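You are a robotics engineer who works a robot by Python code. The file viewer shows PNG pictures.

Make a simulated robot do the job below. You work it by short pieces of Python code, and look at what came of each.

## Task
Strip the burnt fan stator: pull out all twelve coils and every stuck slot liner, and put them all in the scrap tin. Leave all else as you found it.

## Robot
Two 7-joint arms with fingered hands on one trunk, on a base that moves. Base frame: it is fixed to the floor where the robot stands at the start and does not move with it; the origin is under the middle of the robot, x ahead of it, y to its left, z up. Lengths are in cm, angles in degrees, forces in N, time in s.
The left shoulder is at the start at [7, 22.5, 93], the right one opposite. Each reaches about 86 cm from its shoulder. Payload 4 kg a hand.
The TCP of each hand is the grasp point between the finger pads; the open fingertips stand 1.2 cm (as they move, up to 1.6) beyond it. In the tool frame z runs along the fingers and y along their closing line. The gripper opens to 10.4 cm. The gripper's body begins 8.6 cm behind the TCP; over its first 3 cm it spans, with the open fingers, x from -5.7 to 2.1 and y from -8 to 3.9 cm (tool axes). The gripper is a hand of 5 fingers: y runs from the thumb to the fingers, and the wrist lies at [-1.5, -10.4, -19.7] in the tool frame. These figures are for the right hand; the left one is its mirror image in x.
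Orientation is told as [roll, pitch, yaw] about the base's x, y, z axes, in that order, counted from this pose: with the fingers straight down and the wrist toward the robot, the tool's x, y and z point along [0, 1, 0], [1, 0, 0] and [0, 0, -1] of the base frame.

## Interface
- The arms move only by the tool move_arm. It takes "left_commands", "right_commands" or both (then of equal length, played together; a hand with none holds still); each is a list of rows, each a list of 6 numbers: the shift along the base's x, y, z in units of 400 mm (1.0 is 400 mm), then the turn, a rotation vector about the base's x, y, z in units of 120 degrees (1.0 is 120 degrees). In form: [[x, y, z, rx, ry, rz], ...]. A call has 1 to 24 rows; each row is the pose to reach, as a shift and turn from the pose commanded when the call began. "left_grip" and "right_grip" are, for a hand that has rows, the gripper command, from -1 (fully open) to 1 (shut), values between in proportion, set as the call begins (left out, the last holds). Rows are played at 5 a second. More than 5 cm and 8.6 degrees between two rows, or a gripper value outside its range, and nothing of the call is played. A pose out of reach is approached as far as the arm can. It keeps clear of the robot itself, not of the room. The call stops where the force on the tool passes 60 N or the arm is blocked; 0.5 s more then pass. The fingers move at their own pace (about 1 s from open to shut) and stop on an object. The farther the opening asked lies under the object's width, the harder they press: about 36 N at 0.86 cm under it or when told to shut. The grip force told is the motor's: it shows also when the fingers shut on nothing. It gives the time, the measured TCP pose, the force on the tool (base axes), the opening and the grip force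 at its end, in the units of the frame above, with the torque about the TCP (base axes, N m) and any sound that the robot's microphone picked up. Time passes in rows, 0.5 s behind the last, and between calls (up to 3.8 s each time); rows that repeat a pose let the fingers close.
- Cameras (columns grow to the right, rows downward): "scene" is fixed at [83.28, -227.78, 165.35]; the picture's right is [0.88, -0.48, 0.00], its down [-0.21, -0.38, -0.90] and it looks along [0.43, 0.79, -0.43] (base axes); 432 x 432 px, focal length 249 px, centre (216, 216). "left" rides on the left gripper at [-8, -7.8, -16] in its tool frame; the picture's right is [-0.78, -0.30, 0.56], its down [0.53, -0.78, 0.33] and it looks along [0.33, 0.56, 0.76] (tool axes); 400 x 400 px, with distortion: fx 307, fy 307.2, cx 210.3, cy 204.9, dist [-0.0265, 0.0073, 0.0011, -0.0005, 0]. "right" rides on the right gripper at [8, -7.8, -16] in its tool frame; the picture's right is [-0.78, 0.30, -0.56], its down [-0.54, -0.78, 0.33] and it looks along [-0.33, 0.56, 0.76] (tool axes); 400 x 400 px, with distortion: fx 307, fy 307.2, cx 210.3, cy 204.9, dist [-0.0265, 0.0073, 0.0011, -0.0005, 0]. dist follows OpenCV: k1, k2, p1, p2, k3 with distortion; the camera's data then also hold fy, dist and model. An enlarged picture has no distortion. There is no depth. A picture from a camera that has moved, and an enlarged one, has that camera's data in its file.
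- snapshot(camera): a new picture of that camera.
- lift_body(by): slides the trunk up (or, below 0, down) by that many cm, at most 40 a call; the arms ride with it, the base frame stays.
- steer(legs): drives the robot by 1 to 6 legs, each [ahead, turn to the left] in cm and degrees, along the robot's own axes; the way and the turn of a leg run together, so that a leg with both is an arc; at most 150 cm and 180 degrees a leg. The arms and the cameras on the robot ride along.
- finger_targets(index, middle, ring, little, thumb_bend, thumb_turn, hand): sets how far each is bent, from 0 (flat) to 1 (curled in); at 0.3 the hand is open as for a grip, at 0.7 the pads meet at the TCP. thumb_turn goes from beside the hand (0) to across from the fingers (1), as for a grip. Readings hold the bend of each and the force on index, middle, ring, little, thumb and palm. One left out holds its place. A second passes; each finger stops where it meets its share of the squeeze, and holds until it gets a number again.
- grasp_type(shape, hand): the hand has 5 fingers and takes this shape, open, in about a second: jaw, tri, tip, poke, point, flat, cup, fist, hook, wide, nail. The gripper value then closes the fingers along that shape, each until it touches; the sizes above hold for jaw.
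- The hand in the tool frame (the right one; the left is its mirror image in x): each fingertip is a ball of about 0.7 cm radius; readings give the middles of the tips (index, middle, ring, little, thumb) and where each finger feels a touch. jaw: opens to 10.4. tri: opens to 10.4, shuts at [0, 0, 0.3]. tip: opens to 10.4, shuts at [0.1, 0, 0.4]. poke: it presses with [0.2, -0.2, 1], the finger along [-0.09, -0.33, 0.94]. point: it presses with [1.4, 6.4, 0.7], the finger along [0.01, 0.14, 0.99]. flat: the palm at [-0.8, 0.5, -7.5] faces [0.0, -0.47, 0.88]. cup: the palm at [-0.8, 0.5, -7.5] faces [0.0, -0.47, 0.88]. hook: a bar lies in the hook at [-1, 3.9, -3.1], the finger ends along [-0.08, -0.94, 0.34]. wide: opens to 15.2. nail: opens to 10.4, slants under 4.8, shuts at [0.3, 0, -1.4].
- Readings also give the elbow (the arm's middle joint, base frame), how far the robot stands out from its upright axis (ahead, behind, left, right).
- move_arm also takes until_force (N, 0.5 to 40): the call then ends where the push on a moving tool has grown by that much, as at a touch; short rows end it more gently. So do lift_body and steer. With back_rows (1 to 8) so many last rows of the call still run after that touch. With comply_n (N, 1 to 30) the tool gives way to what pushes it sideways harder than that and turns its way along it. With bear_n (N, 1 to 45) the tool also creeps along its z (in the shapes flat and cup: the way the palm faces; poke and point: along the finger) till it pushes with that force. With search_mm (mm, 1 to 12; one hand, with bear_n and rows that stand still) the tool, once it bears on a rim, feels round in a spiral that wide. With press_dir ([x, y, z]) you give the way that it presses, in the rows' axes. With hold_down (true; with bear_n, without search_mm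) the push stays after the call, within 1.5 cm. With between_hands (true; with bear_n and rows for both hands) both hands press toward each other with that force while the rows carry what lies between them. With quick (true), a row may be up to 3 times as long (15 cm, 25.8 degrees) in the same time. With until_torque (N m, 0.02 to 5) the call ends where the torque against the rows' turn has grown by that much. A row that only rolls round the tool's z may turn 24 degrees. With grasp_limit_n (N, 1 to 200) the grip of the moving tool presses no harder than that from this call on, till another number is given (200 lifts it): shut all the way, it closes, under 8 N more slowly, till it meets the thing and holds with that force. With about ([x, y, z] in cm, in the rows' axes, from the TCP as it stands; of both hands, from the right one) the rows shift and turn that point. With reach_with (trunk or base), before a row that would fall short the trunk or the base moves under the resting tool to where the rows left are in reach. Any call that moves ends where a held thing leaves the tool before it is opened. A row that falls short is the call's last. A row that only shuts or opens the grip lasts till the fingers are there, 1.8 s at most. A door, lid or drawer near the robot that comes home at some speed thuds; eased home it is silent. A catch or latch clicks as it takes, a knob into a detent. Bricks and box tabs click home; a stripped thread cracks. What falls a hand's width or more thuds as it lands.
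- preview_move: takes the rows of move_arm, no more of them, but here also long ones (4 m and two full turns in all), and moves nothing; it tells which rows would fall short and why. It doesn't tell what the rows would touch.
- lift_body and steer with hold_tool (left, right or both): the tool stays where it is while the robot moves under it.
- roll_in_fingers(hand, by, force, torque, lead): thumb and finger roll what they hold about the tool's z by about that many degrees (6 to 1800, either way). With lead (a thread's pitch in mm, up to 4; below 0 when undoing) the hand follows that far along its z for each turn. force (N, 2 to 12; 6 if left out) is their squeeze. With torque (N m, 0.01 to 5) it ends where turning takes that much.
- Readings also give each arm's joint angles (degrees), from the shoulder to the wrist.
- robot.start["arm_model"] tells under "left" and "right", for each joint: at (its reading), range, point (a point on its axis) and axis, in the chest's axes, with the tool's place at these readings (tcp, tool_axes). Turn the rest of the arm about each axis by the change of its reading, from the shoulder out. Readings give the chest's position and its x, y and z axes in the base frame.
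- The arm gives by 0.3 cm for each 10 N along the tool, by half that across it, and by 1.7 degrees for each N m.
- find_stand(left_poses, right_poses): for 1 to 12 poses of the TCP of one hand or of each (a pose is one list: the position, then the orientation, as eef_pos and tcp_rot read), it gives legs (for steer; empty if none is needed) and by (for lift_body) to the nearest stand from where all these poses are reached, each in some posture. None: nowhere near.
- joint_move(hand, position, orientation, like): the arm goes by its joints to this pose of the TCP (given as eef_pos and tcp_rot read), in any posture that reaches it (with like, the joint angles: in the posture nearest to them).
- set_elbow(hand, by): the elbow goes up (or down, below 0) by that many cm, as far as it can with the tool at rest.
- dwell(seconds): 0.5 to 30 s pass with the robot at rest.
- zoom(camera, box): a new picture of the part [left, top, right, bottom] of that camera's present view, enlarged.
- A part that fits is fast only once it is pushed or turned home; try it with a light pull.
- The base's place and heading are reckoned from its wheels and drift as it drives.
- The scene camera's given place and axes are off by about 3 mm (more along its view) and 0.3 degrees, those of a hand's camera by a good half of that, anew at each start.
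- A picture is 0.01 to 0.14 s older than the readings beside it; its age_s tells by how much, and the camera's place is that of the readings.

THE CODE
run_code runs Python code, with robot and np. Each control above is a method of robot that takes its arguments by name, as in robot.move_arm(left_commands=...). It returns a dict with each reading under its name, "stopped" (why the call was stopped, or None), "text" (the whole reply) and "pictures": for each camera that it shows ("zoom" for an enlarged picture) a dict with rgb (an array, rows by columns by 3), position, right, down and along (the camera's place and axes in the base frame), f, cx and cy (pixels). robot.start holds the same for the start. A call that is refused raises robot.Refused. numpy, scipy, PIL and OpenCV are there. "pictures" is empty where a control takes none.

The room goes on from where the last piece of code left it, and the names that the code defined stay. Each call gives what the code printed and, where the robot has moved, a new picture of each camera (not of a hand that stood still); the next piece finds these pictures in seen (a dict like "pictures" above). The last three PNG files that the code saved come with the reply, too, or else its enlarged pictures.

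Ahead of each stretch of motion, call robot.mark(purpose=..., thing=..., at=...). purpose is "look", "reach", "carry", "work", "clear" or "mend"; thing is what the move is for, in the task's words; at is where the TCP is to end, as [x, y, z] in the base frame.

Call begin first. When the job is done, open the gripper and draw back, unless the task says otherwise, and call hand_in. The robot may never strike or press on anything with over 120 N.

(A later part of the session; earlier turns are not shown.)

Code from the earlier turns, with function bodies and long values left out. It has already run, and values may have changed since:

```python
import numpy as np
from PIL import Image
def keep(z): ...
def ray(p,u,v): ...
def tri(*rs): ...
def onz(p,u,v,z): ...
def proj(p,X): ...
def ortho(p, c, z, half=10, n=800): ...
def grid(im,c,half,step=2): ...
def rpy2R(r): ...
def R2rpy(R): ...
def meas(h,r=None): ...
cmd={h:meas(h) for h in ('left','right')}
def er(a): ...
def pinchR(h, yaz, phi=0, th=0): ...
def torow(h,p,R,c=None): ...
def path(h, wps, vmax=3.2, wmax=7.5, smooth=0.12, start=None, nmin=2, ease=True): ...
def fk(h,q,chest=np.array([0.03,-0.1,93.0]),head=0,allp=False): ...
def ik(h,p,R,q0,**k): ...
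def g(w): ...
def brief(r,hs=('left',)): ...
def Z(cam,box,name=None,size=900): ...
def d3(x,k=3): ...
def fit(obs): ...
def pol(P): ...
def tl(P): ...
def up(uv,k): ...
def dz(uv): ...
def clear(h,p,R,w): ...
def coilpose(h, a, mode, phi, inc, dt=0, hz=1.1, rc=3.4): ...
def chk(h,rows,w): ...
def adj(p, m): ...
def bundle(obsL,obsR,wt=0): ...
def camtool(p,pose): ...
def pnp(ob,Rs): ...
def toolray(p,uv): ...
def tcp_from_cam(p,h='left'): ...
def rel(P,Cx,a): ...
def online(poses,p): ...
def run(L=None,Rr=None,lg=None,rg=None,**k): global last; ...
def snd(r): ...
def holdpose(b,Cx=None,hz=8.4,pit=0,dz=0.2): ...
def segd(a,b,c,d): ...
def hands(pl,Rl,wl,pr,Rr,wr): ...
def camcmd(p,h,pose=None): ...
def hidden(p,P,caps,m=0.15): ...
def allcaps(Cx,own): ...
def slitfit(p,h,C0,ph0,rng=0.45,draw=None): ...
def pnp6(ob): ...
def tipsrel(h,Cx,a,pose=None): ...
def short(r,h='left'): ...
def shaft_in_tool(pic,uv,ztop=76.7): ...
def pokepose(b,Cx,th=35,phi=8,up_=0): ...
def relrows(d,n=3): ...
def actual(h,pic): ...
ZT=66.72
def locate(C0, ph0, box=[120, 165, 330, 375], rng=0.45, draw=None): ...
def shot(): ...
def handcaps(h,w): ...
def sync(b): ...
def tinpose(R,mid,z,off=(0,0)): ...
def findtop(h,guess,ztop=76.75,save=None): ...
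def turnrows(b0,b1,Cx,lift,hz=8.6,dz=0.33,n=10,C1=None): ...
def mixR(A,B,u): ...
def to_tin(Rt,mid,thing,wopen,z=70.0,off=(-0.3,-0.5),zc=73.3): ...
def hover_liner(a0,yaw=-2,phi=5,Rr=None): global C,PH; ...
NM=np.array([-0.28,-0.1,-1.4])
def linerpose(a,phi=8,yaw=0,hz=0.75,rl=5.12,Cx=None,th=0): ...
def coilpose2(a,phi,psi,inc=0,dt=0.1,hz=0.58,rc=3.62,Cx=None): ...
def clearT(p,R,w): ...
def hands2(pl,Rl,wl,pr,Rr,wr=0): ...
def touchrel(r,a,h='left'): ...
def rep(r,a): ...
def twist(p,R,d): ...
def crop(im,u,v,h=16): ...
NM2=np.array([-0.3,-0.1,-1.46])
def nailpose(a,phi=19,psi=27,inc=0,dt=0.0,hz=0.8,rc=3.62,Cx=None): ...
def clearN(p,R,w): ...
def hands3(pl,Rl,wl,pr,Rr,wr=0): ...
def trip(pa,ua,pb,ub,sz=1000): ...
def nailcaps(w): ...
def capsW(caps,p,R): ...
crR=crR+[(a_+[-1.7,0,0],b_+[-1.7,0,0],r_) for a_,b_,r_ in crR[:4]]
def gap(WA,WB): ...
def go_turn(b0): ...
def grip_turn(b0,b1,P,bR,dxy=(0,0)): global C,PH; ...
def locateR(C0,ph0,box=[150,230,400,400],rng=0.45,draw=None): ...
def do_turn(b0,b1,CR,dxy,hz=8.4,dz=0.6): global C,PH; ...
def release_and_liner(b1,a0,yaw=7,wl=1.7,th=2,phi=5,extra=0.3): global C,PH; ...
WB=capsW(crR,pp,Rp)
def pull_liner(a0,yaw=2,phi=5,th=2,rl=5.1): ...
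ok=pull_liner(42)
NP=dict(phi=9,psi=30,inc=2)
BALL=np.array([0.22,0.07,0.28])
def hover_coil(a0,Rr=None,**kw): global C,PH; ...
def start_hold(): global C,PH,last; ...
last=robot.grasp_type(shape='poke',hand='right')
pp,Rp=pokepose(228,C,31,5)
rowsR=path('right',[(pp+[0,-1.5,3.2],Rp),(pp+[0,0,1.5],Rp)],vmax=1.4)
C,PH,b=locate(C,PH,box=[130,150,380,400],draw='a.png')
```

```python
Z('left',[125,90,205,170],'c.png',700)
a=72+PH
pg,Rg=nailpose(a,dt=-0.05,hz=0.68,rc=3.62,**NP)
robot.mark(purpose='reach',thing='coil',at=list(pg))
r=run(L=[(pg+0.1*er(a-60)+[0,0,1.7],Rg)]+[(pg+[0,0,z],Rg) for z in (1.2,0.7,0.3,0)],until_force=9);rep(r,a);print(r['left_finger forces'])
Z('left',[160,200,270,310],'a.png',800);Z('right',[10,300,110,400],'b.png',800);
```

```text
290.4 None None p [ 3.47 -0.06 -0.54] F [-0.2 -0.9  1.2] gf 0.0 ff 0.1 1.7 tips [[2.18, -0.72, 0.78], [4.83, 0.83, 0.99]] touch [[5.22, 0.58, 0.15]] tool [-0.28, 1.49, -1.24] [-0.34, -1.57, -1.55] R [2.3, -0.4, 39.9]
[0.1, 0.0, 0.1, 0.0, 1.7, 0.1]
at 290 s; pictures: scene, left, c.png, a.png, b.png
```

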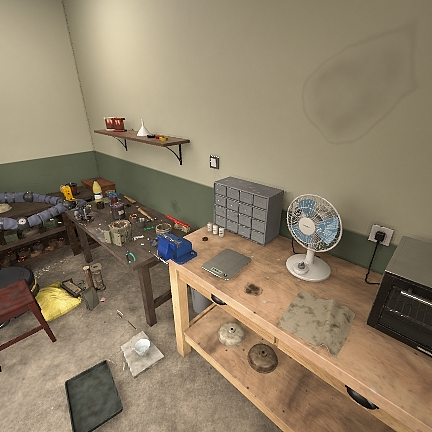

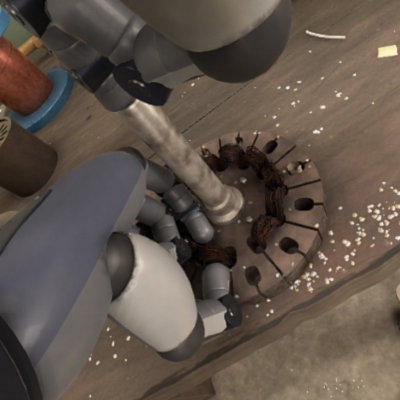

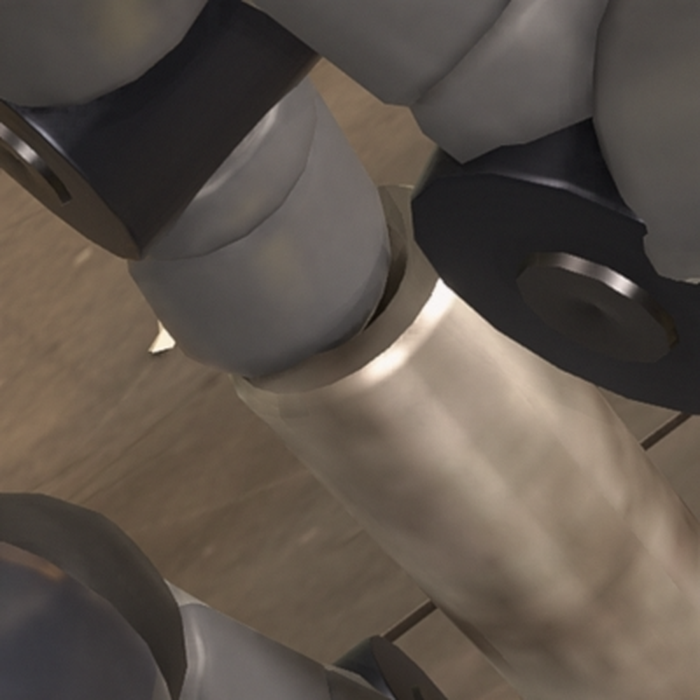

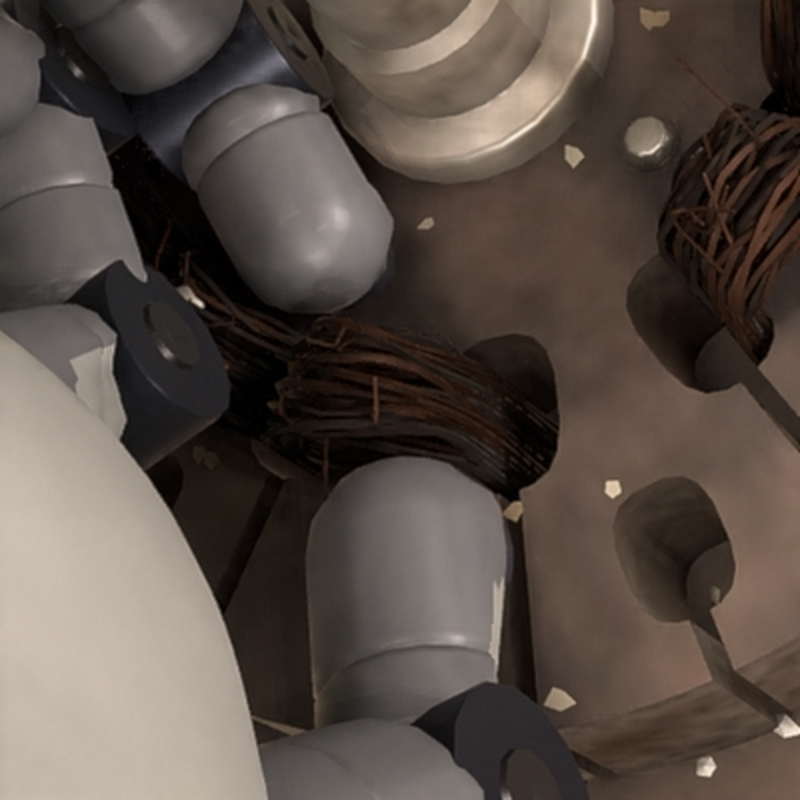

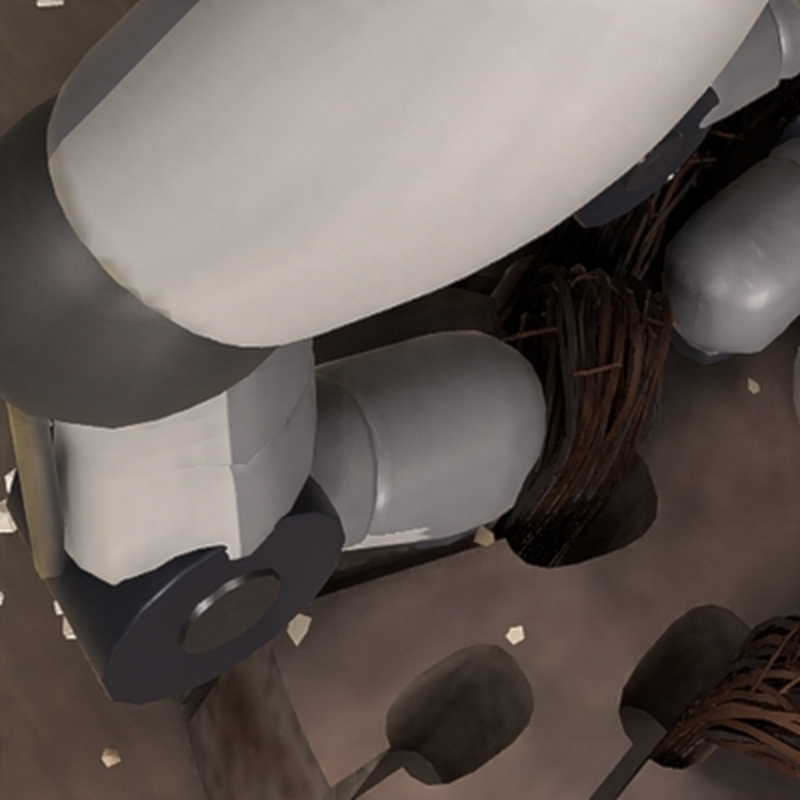

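```python
pc=pg+[0,0,-0.3]+0.08*er(a)
r=run(L=[(pc,Rg)]*3,lg=1,grasp_limit_n=10);rep(r,a);print(r['left_finger forces'],r['left_ft_torque'])
r=run(L=[(pc,Rg)]*4,lg=1,grasp_limit_n=200);rep(r,a);print(r['left_finger forces'],r['left_ft_torque'])
Z('left',[160,200,270,310],'a.png',800);Z('right',[10,300,110,400],'b.png',800);
```

```text
291.5 None None p [ 3.52  0.04 -0.69] F [-3.2  0.   2.3] gf 10.4 ff 12.7 7.1 tips [[2.49, -0.49, 0.76], [4.73, 0.76, 0.83]] touch [[2.97, -0.44, 0.12], [3.99, 0.92, 0.37]] tool [-0.29, 1.21, -1.38] [-0.27, -1.35, -1.55] R [2.6, 2.1, 39.3]
[12.7, 0.0, 0.0, 0.0, 7.1, 0.0] [-0.01, -0.03, -0.11]
292.5 None None p [ 3.41 -0.19 -0.59] F [-4.1 -1.1  3.4] gf 36.5 ff 33.4 27.6 tips [[2.44, -0.58, 0.77], [4.38, 0.04, 1.03]] touch [[2.87, -0.68, 0.21], [3.92, 0.14, 1.0]] tool [-0.37, 1.09, -1.27] [0.0, -0.89, -1.68] R [3.6, 1.2, 38.8]
[33.4, 0.1, 0.1, 0.1, 27.6, 0.1] [-0.03, -0.24, -0.08]
at 293 s; pictures: scene, left, a.png, b.png
```

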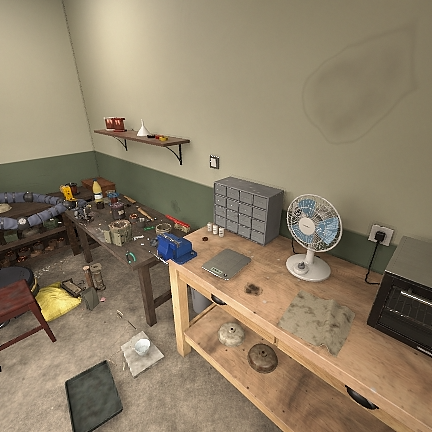

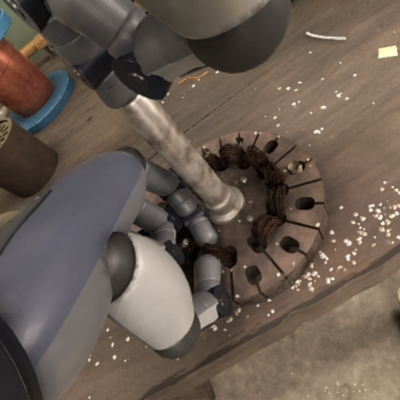

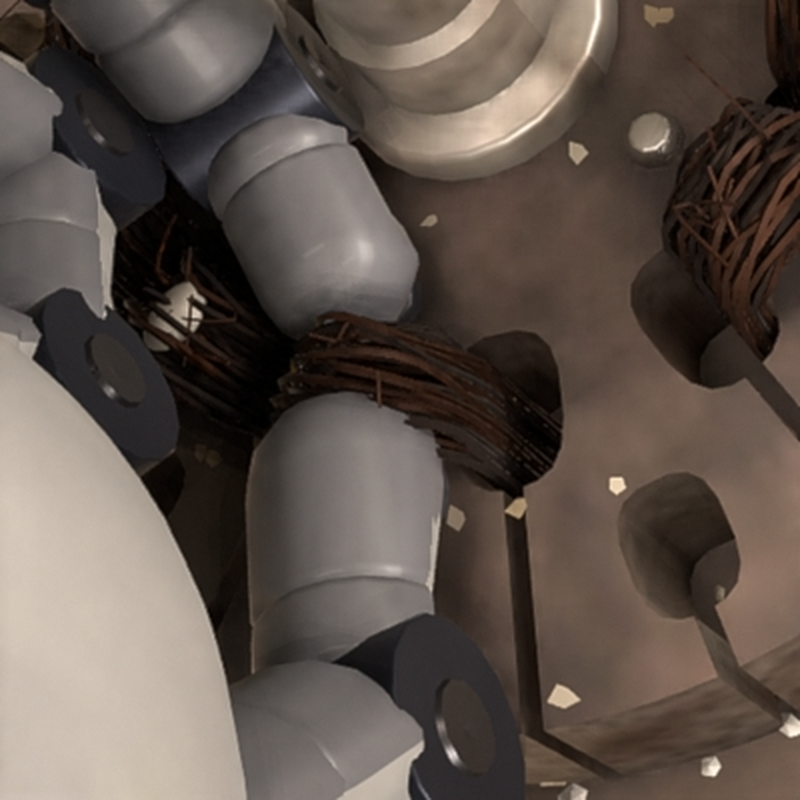

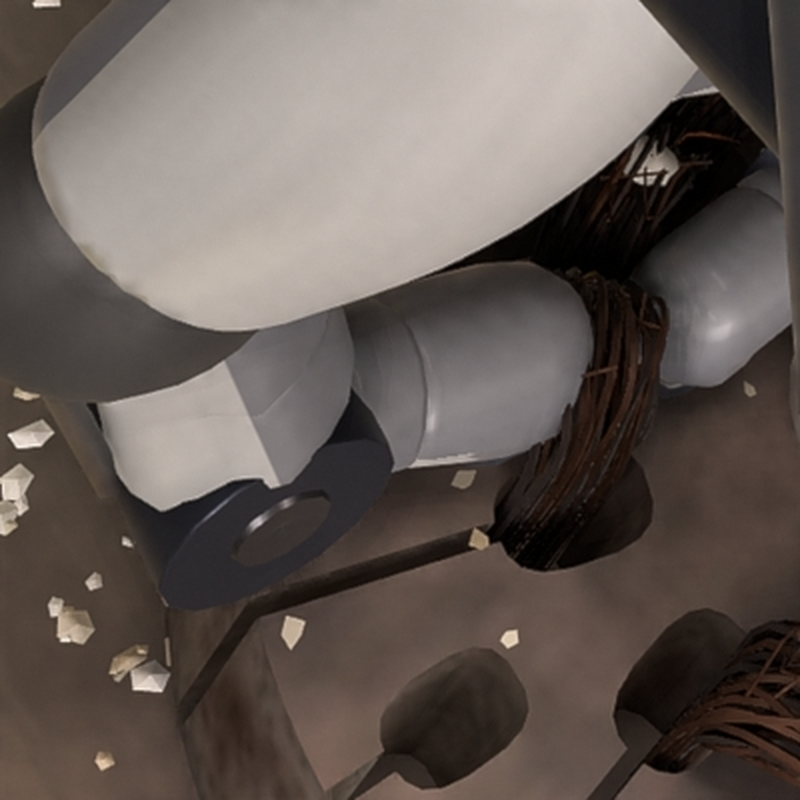

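```python
robot.mark(purpose='work',thing='pull out a coil',at=list(pc+[0,0,4]))
p0=pc-0.1*er(a)
for z in (1.3,2.0,2.6,3.1,3.6,4.1):
    r=run(L=[(p0+[0,0,z],Rg)]);rep(r,a)
    if r['stopped'] or r.get('heard') or r['left_finger forces'][0]<3:break
Z('left',[150,190,280,320],'a.png',800);Z('right',[0,270,130,400],'b.png',800);Z('scene',[72,200,96,224],'c.png',864);
```

```text
293.1 None None p [ 3.48 -0.1  -0.41] F [ -5.1   1.4 -12.5] gf 36.3 ff 29.6 24.4 tips [[2.41, -0.48, 0.94], [4.53, 0.19, 1.11]] touch [[2.94, -0.57, 0.2], [4.0, 0.21, 1.15]] tool [-0.41, 1.17, -1.26] [0.02, -1.0, -1.58] R [1.6, 2.2, 41.6]
293.8 None None p [ 3.49 -0.16 -0.3 ] F [ -3.8   1.6 -20.4] gf 35.3 ff 27.6 23.8 tips [[2.5, -0.58, 0.86], [4.53, 0.13, 1.23]] touch [[2.96, -0.7, 0.38], [4.01, 0.04, 1.14]] tool [-0.31, 1.1, -1.09] [0.02, -1.0, -1.58] R [0.9, 2.3, 41.5]
294.5 None None p [ 3.49  0.03 -0.11] F [ -6.    2.6 -26.2] gf 35.8 ff 28.0 25.9 tips [[2.43, -0.33, 1.01], [4.43, 0.12, 1.45]] touch [[3.02, -0.4, 0.35], [3.87, 0.15, 1.43]] tool [-0.39, 1.13, -1.04] [0.14, -0.81, -1.62] R [0.0, 1.9, 43.1]
295.9 None pop p [ 2.97 -0.14  1.68] F [-0.5  0.3 -0.4] gf 15.8 ff 21.4 18.5 tips [[2.38, -0.31, 2.98], [3.92, -0.05, 3.23]] touch [[2.58, -0.28, 2.94], [3.31, -0.09, 3.19]] tool [-0.36, 0.64, -1.24] [0.14, -0.81, -1.62] R [3.8, 1.7, 39.7]
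at 296 s; pictures: scene, left, a.png, b.png, c.png
```

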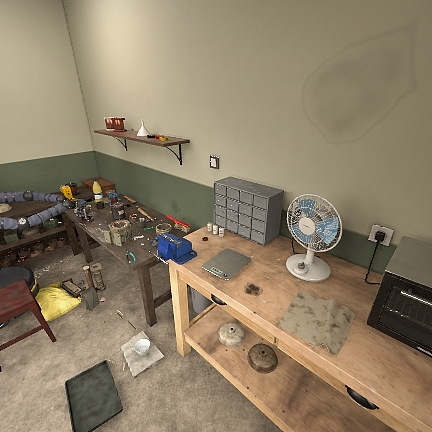

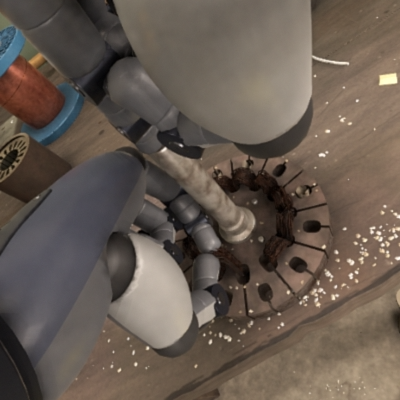

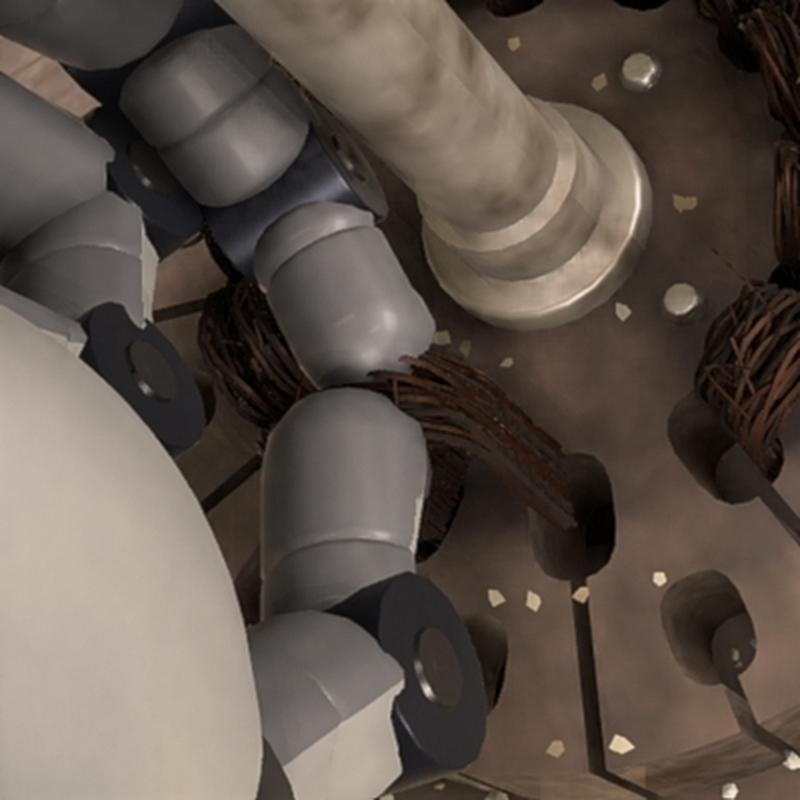

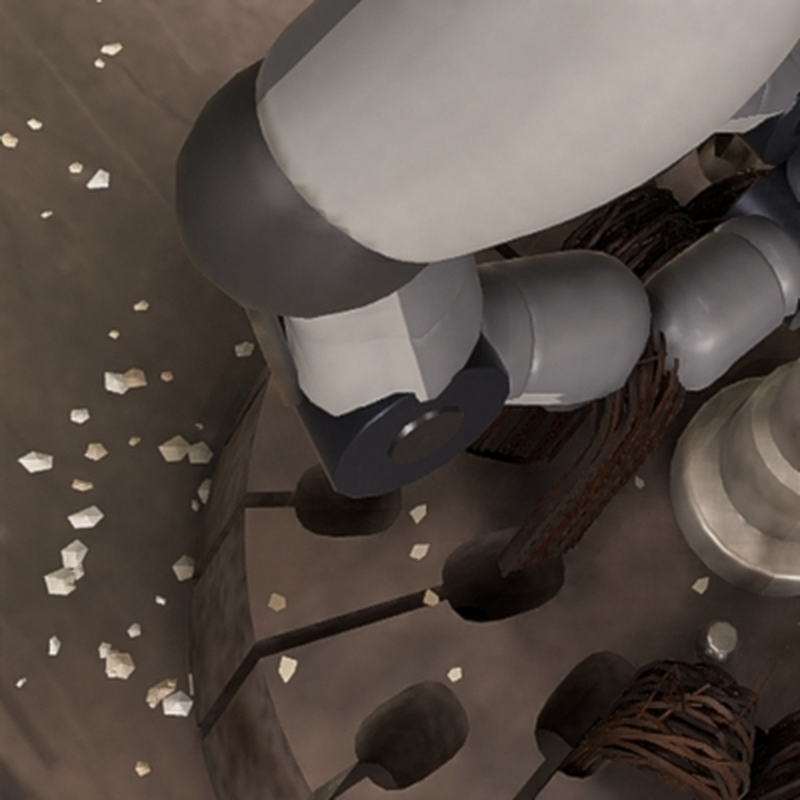

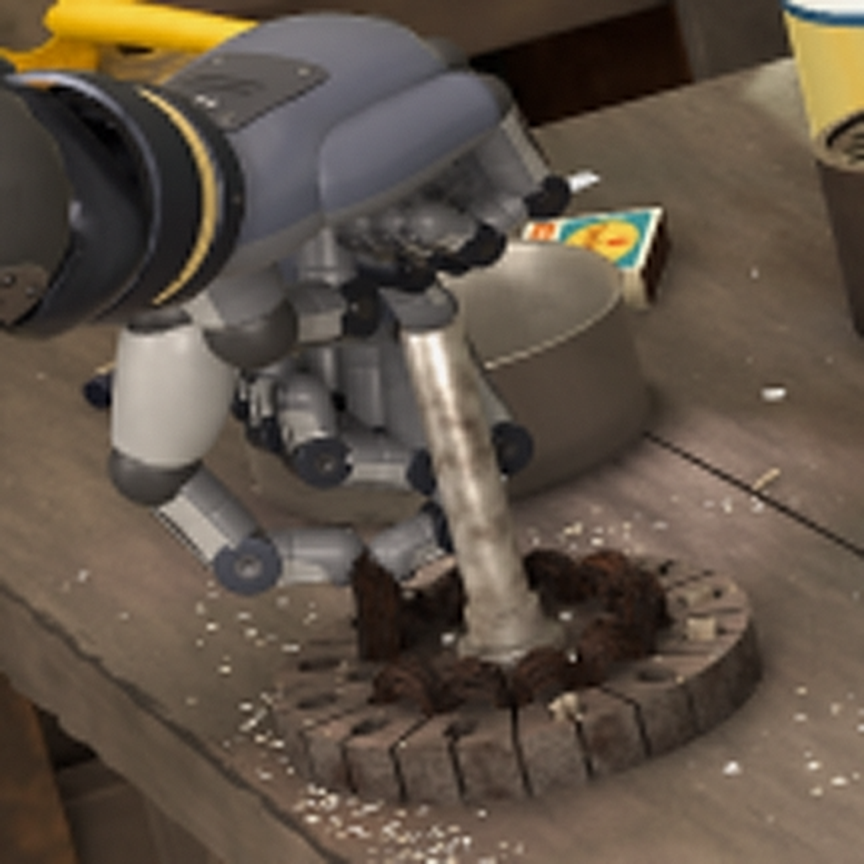

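```python
def coil_to_tin(a,Rt=None,off=(0.0,0.0),z=70.3):
    p0,Ra=cmd['left'];Rt=pinchR('left',8,10,0) if Rt is None else Rt
    pt=tinpose(Rt,NM2,z,off)
    robot.mark(purpose='carry',thing='coil to the scrap tin',at=list(pt))
    p1=p0+1.3*er(a-25)+[0,0,0.9];p2=p0+3.6*er(a-40)+[0,0,2.0];p2[2]=max(p2[2],70.6)
    rows=[(p0+0.55*er(a-10)+[0,0,0.4],Ra)]+path('left',[(p1,Ra),(p2,Ra),(np.array([(p2[0]+pt[0])/2-0.3,15.0,72.0]),mixR(Ra,Rt,0.6)),(pt+[0,-1.8,3.0],Rt),(pt,Rt)],vmax=2.8,smooth=0.08,start=(p0+0.55*er(a-10)+[0,0,0.4],Ra))
    WB=capsW(crR,*meas('right'));cl=[gap(capsW(nailcaps(0.3),p,R),WB)[0] for p,R in rows]
    print(len(rows),cl[:5],[round(float(clearN(p,R,0.3)[0].min()),2) for p,R in rows[:4]],[(round(float(p[1]),1),round(float(p[2]+1.46-3.1),1)) for p,R in rows])
    r=run(L=rows);short(r)
    if r['stopped'] or r['left_finger forces'][0]<2: print('LOST?');return False
    Z('left',[110,150,330,370],'b.png',700)
    robot.mark(purpose='clear',thing='let the coil go',at=list(pt+[0,0,2.5]))
    r=run(L=[(pt,Rt)]*2,lg=g(2.0));short(r)
    Z('left',[110,150,330,370],'a.png',700)
    return True
coil_to_tin(a,off=(0.6,0.8))
```

```text
11 [0.1, 0.0, 1.3, 4.0, 6.8] [0.56, 1.61, 3.91, 6.2] [(4.9, 67.5), (5.9, 68.1), (8.2, 69.1), (10.6, 69.6), (13.1, 70.0), (15.6, 70.3), (18.1, 70.3), (20.6, 70.2), (22.7, 69.5), (23.9, 68.0), (24.3, 67.2)]
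298.5 None z [78.1, 24.38, 68.61] F [-0.1, -0.8, -0.3] w 0.0 tips [-0.36, 0.64, -1.24] [-0.09, -0.78, -1.64] ff 21.8 18.8 touch [[-0.24, 0.59, -1.22], [-0.22, -0.27, -1.47]] | R [4.3, 2.1, 40.2] [77.54, 3.38, 77.3]
300.2 None z [78.28, 24.21, 68.69] F [-0.3, -0.2, -0.6] w 2.16 tips [-0.17, 1.88, -1.32] [-0.16, -1.76, -1.47] ff 0.5 0.0 touch [[-0.1, 1.52, -0.7]] | R [4.2, 2.1, 39.3] [77.54, 3.38, 77.3]
at 300 s; pictures: scene, left, b.png, a.png
```

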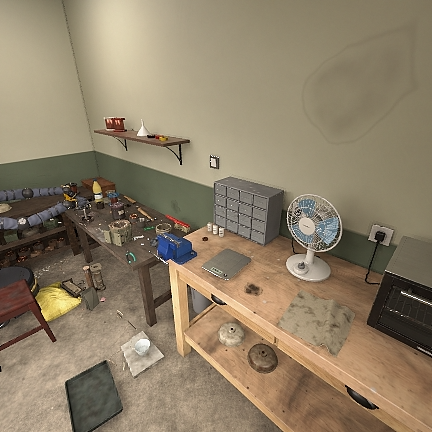

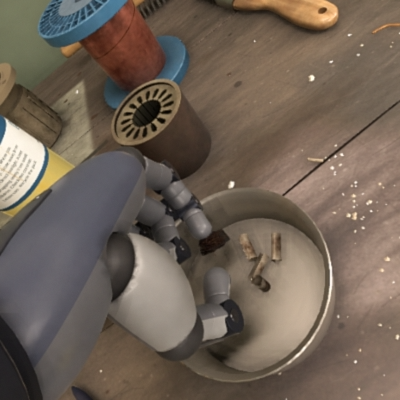

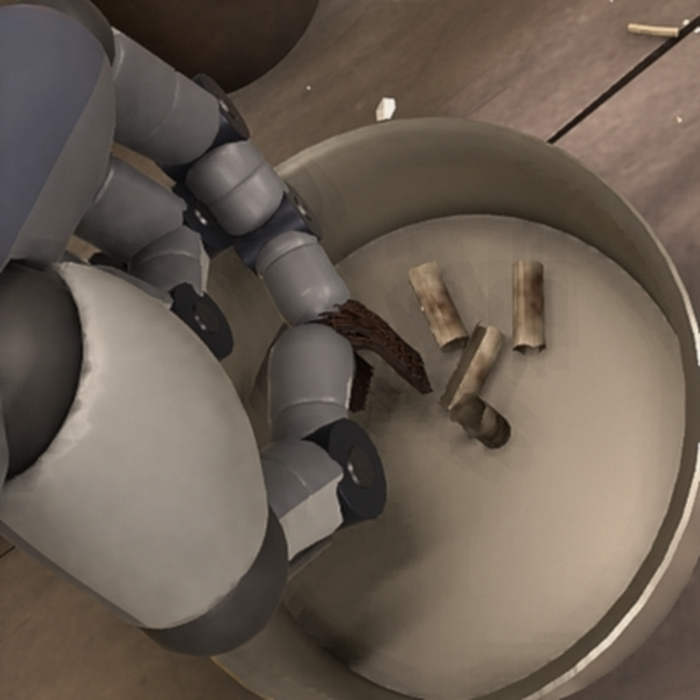

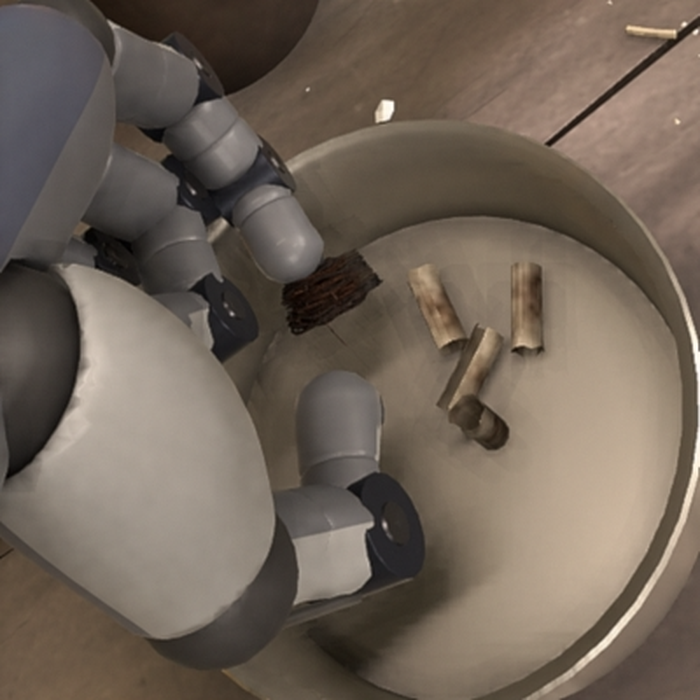

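```python
Z('left',[170,205,250,285],'b.png',700)
pt,Rt=cmd['left']
r=run(L=[(pt+[-0.3,0,0.3],Rt),(pt+[-0.6,0,0.7],Rt)],lg=g(3.6));short(r)
Z('left',[110,150,330,370],'a.png',800);
```

```text
301.1 None z [77.59, 24.31, 69.32] F [-0.3, -0.3, 1.0] w 3.61 tips [-0.23, 2.62, -1.29] [-0.09, -2.65, -1.51] ff 0.1 0.1 touch [] | R [5.6, 3.1, 39.2] [77.57, 3.45, 77.32]
at 301 s; pictures: scene, left, b.png, a.png
```

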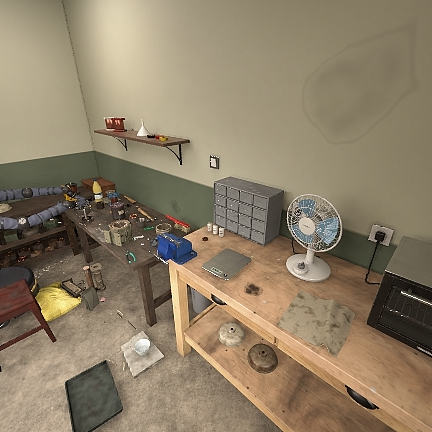

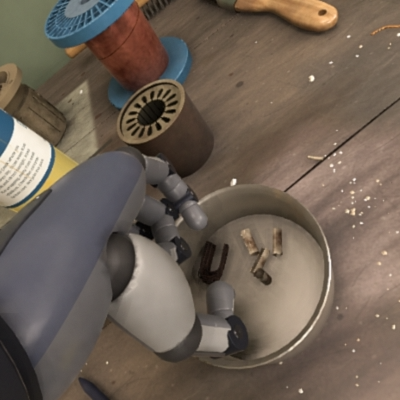

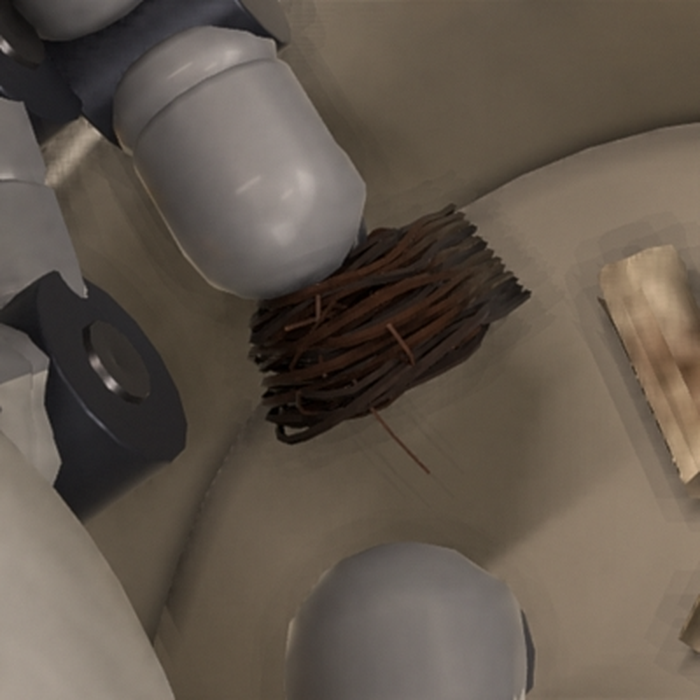

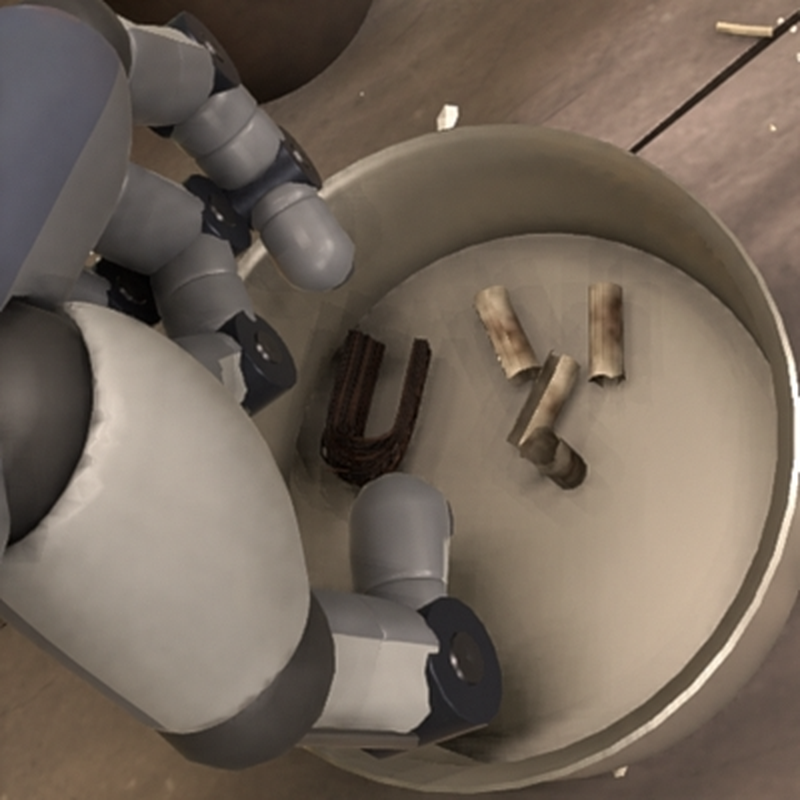

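```python
print(NP,NM2)
a0=42
hover_coil(a0)
C,PH,b=locate(C,PH,box=[130,150,380,400],draw='a.png');sync(b)
print(C,PH)
```

```text
{'phi': 9, 'psi': 30, 'inc': 2} [-0.3  -0.1  -1.46]
9 0.5 [8.41, 5.66, 3.06, 1.28, 0.44]
303.3 None z [75.8, 6.28, 67.83] F [0.0, 0.0, -0.6] w 1.65 tips [-0.33, 1.64, -1.35] [-0.38, -1.59, -1.52] ff 0.0 0.0 touch [] | R [4.8, 1.4, 38.7] [77.54, 3.43, 77.32]
fit [77.63  3.35 90.13] n 16 inl 16 sd [0.02 0.02 0.19]
bias [ 0.59 -0.1  -0.13]
[77.62640453  3.34765077 66.72      ] 90.1264099778194
at 303 s; pictures: scene, left, a.png
```

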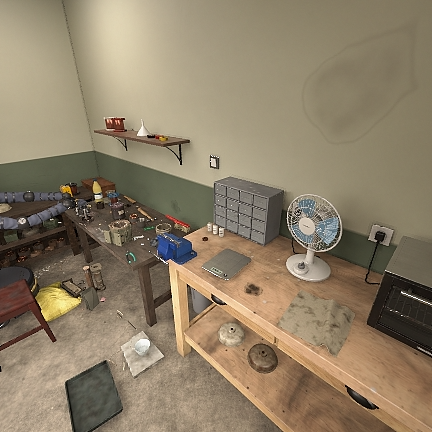

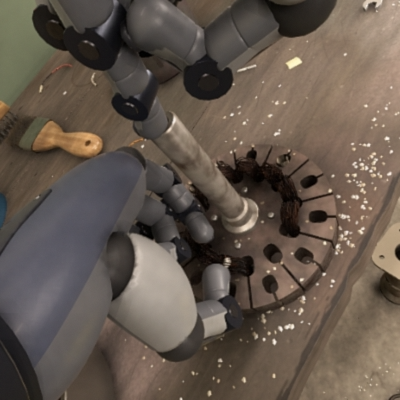

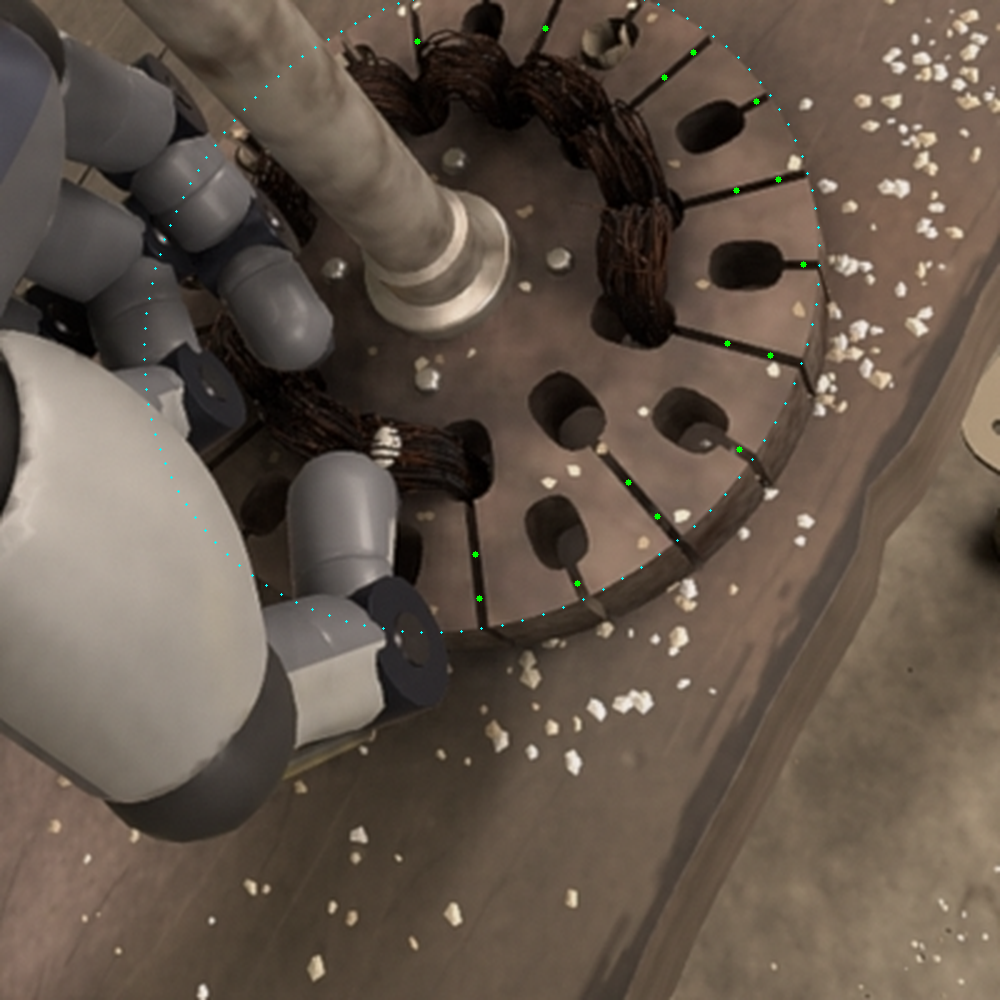

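```python
def grab_coil(a0,dt=-0.05,rc=3.62,**kw):
    k=dict(NP);k.update(kw)
    a=a0+PH; pg,Rg=nailpose(a,dt=dt,hz=0.68,rc=rc,**k)
    rows=[(pg+0.1*er(a-60)+[0,0,1.7],Rg)]+[(pg+[0,0,z],Rg) for z in (1.2,0.7,0.3,0)]
    r=run(L=rows,until_force=9);rep(r,a)
    if r['stopped']: return None
    Z('left',[150,200,290,340],'a.png',700)
    pc=pg+[0,0,-0.3]+0.08*er(a)
    robot.mark(purpose='work',thing='pull out the coil',at=list(pc+[0,0,4]))
    r=run(L=[(pc,Rg)]*3,lg=1,grasp_limit_n=10);rep(r,a)
    r=run(L=[(pc,Rg)]*4,lg=1,grasp_limit_n=200);rep(r,a)
    Z('left',[150,200,290,340],'b.png',700)
    return a,pc,Rg
res=grab_coil(a0)
```

```text
304.8 None None p [ 3.57 -0.21 -0.65] F [1.1 0.1 4.2] gf 0.0 ff 0.1 4.1 tips [[2.15, -0.92, 0.8], [5.02, 0.55, 0.87]] touch [[5.28, 0.46, 0.04]] tool [-0.33, 1.64, -1.35] [-0.19, -1.58, -1.57] R [5.8, 2.4, 39.6]
305.9 None None p [ 3.56 -0.03 -0.67] F [-0.5 -0.2  6.5] gf 10.6 ff 11.1 11.9 tips [[2.46, -0.44, 0.81], [4.68, 0.65, 0.89]] touch [[2.97, -0.49, 0.14], [4.33, 0.78, 0.24]] tool [-0.43, 1.22, -1.38] [-0.29, -1.24, -1.59] R [5.5, 2.0, 38.9]
307.2 None None p [ 3.64  0.02 -0.52] F [-0.6 -0.2  7. ] gf 36.4 ff 28.7 30.4 tips [[2.62, -0.42, 0.85], [4.79, 0.64, 1.16]] touch [[3.17, -0.48, 0.33], [4.04, 0.87, 0.44]] tool [-0.34, 1.17, -1.28] [-0.26, -1.23, -1.72] R [4.3, 1.1, 38.6]
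at 307 s; pictures: scene, left, a.png, b.png
```

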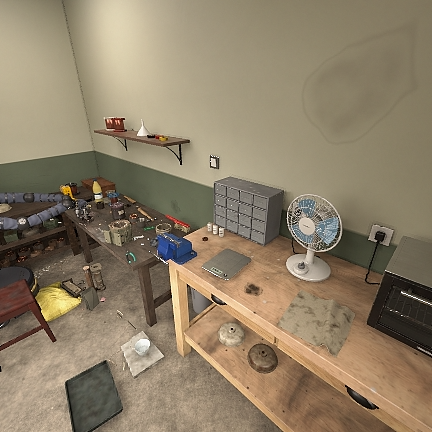

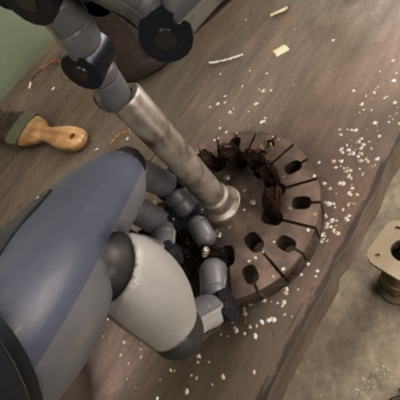

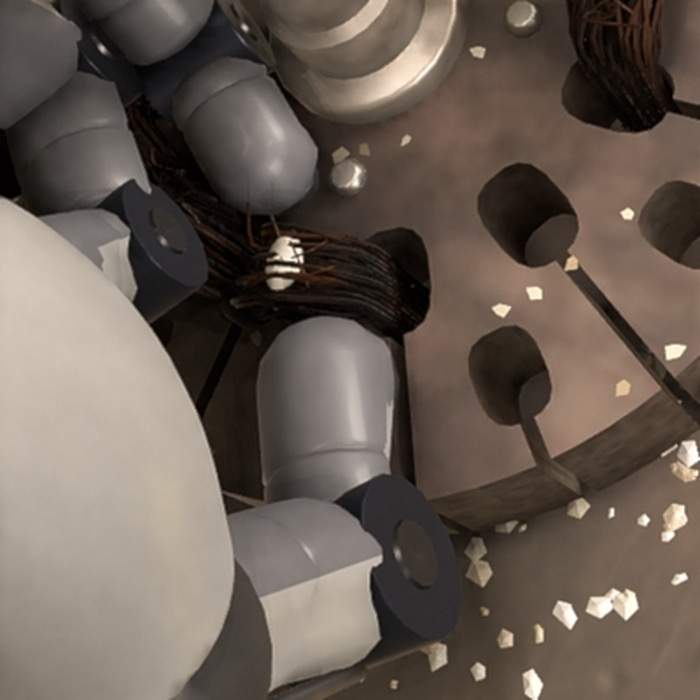

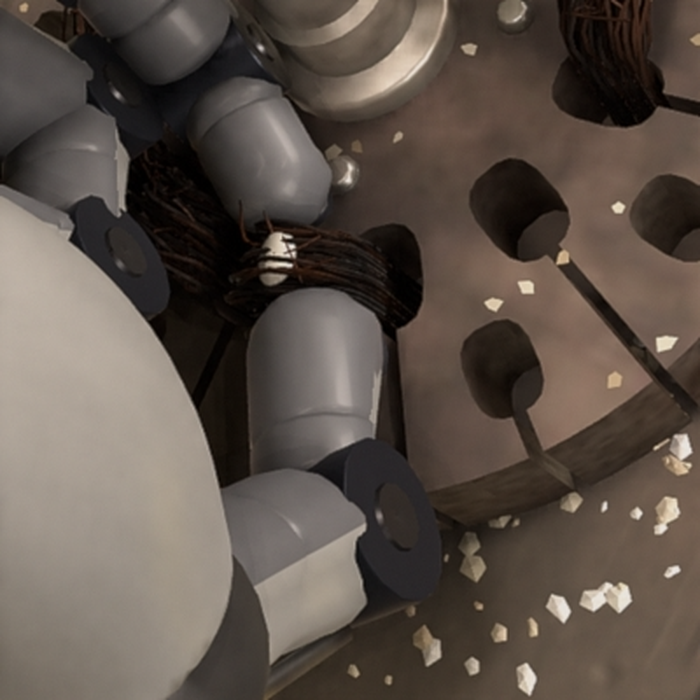

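```python
a,pc,Rg=res
def pull_coil(a,pc,Rg,zs=((0.5,0.9,1.3),(1.65,2.0,2.3),(2.55,2.8),(3.0,3.2),(3.4,3.6),(3.8,4.0),(4.2,4.4)),off=-0.03):
    p0=pc+off*er(a)
    for zz in zs:
        r=run(L=[(p0+[0,0,z],Rg) for z in zz]);rep(r,a)
        if r['stopped'] or r['left_wrist_force'][2]>-6: break
    return r
r=pull_coil(a,pc,Rg)
Z('left',[130,170,330,370],'a.png',700);
```

```text
308.2 None None p [ 3.69  0.19 -0.43] F [-2.  -0.3 -7.7] gf 35.6 ff 24.8 25.6 tips [[2.45, -0.36, 0.84], [4.69, 0.73, 1.0]] touch [[3.12, -0.37, 0.27], [4.07, 0.99, 0.42]] tool [-0.34, 1.39, -1.19] [-0.21, -1.09, -1.45] R [4.4, 2.4, 40.9]
309.3 None None p [ 3.67  0.21 -0.11] F [ -4.3   2.5 -17.5] gf 35.5 ff 44.6 23.0 tips [[3.1, 0.14, 1.1], [4.68, 0.36, 1.31]] touch [[3.11, 0.13, 1.0], [4.0, 0.62, 0.7]] tool [-0.41, 0.55, -1.15] [0.14, -0.92, -1.48] R [2.2, 3.1, 42.4]
309.9 None None p [ 3.68  0.24 -0.06] F [ -5.7   1.6 -22.9] gf 35.6 ff 58.0 24.2 tips [[3.11, 0.17, 1.15], [4.68, 0.39, 1.37]] touch [[3.13, 0.25, 1.05], [3.97, 0.62, 0.75]] tool [-0.41, 0.55, -1.15] [0.14, -0.92, -1.48] R [1.5, 2.7, 42.8]
310.8 None None p [ 3.68  0.23 -0.07] F [ -6.3   0.7 -29.8] gf 35.8 ff 63.5 27.0 tips [[3.1, 0.16, 1.13], [4.55, 0.38, 1.16]] touch [[3.06, 0.11, 0.85], [4.05, 0.63, 0.7]] tool [-0.41, 0.55, -1.15] [0.11, -0.82, -1.27] R [0.8, 2.8, 41.4]
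311.8 None pop p [ 3.69 -0.08  2.52] F [ 0.3  0.4 -0.3] gf 15.8 ff 22.9 21.2 tips [[3.15, -0.06, 4.05], [4.72, 0.05, 4.01]] touch [[3.34, -0.07, 4.02], [4.24, 0.02, 3.98]] tool [-0.53, 0.51, -1.45] [0.15, -0.9, -1.57] R [3.9, 1.2, 40.2]
at 312 s; pictures: scene, left, a.png
```

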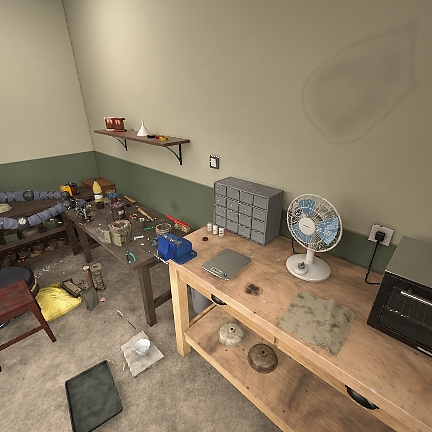

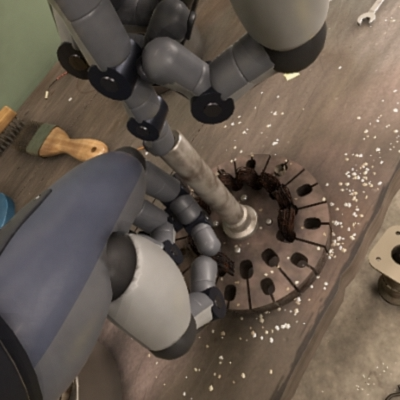

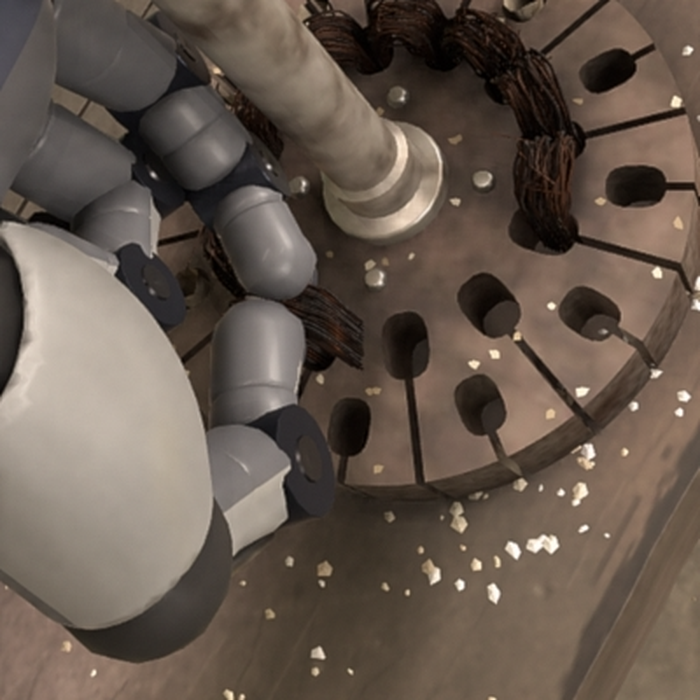

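```python
Z('left',[165,215,255,305],'a.png',800);Z('right',[120,100,330,310],'b.png',800);Z('scene',[60,185,120,245],'c.png',800)
print(last['text'])
```

```text
t: 311.8
left_eef_pos: [75.21, 6.14, 69.24]
left_tcp_rot: [-9.4, -1.9, -17.8]
left_wrist_force: [-0.5, -0.1, -0.3]
left_ft_torque: [-0.01, -0.01, -0.04]
left_grip_width: 0.0
left_grip_force: 15.8
left_shape: nail
left_bend: [0.76, 1.0, 1.0, 1.0, 1.0, 1.0]
left_finger forces: [22.9, 0.0, 0.0, 0.0, 21.2, 0.0]
left_fingertips: [[-0.53, 0.51, -1.45], [0.71, -0.23, -5.95], [2.58, -0.34, -6.62], [3.68, -0.52, -7.2], [0.15, -0.9, -1.57]]
left_touch: [[-0.43, 0.35, -1.44], -, -, -, [-0.06, -0.48, -1.49]]
left_joint angles: [78.8, 13.6, -75.1, 46.6, 72.3, -51.6, 17.2]
left_elbow: [39.15, 28.37, 87.64]
right_eef_pos: [77.53, 3.34, 77.35]
right_tcp_rot: [5.2, -31.0, 48.1]
right_wrist_force: [3.9, 1.2, 40.2]
right_still pressing with: 40
right_ft_torque: [0.13, 0.0, 0.01]
right_grip_width: 0.01
right_grip_force: 0.1
right_shape: poke
right_bend: [0.7, 0.93, 0.95, 0.96, 1.0, 1.0]
right_finger forces: [40.3, 0.0, 0.0, 0.0, 0.0, 0.1]
right_fingertips: [[0.23, 0.1, 0.23], [-0.88, -0.44, -4.66], [-2.47, -0.66, -5.41], [-3.73, -0.89, -6.12], [0.61, -0.4, -4.03]]
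right_touch: [[0.27, -0.08, 0.58], -, -, -, -]
right_joint angles: [71.2, 3.6, -41.8, 38.7, 83.8, -44.4, -40.9]
right_elbow: [38.73, -23.09, 83.99]
left joints allow a turn about the tool's z of: [30.0, -60.0]
trunk travel left (down, up): [-42.9, 51.1]
robot x, y, heading: [0.25, 0.02, 0.0]
stands out: [82.0, 27.0, 35.9, 31.0]
chest position: [-0.48, -0.03, 93.32]
chest axes: [[1.0, 0.0005, 0.0058], [-0.0005, 1.0, 0.0001], [-0.0058, -0.0001, 1.0]]
heard: pop
at 312 s; pictures: a.png, b.png, c.png
```

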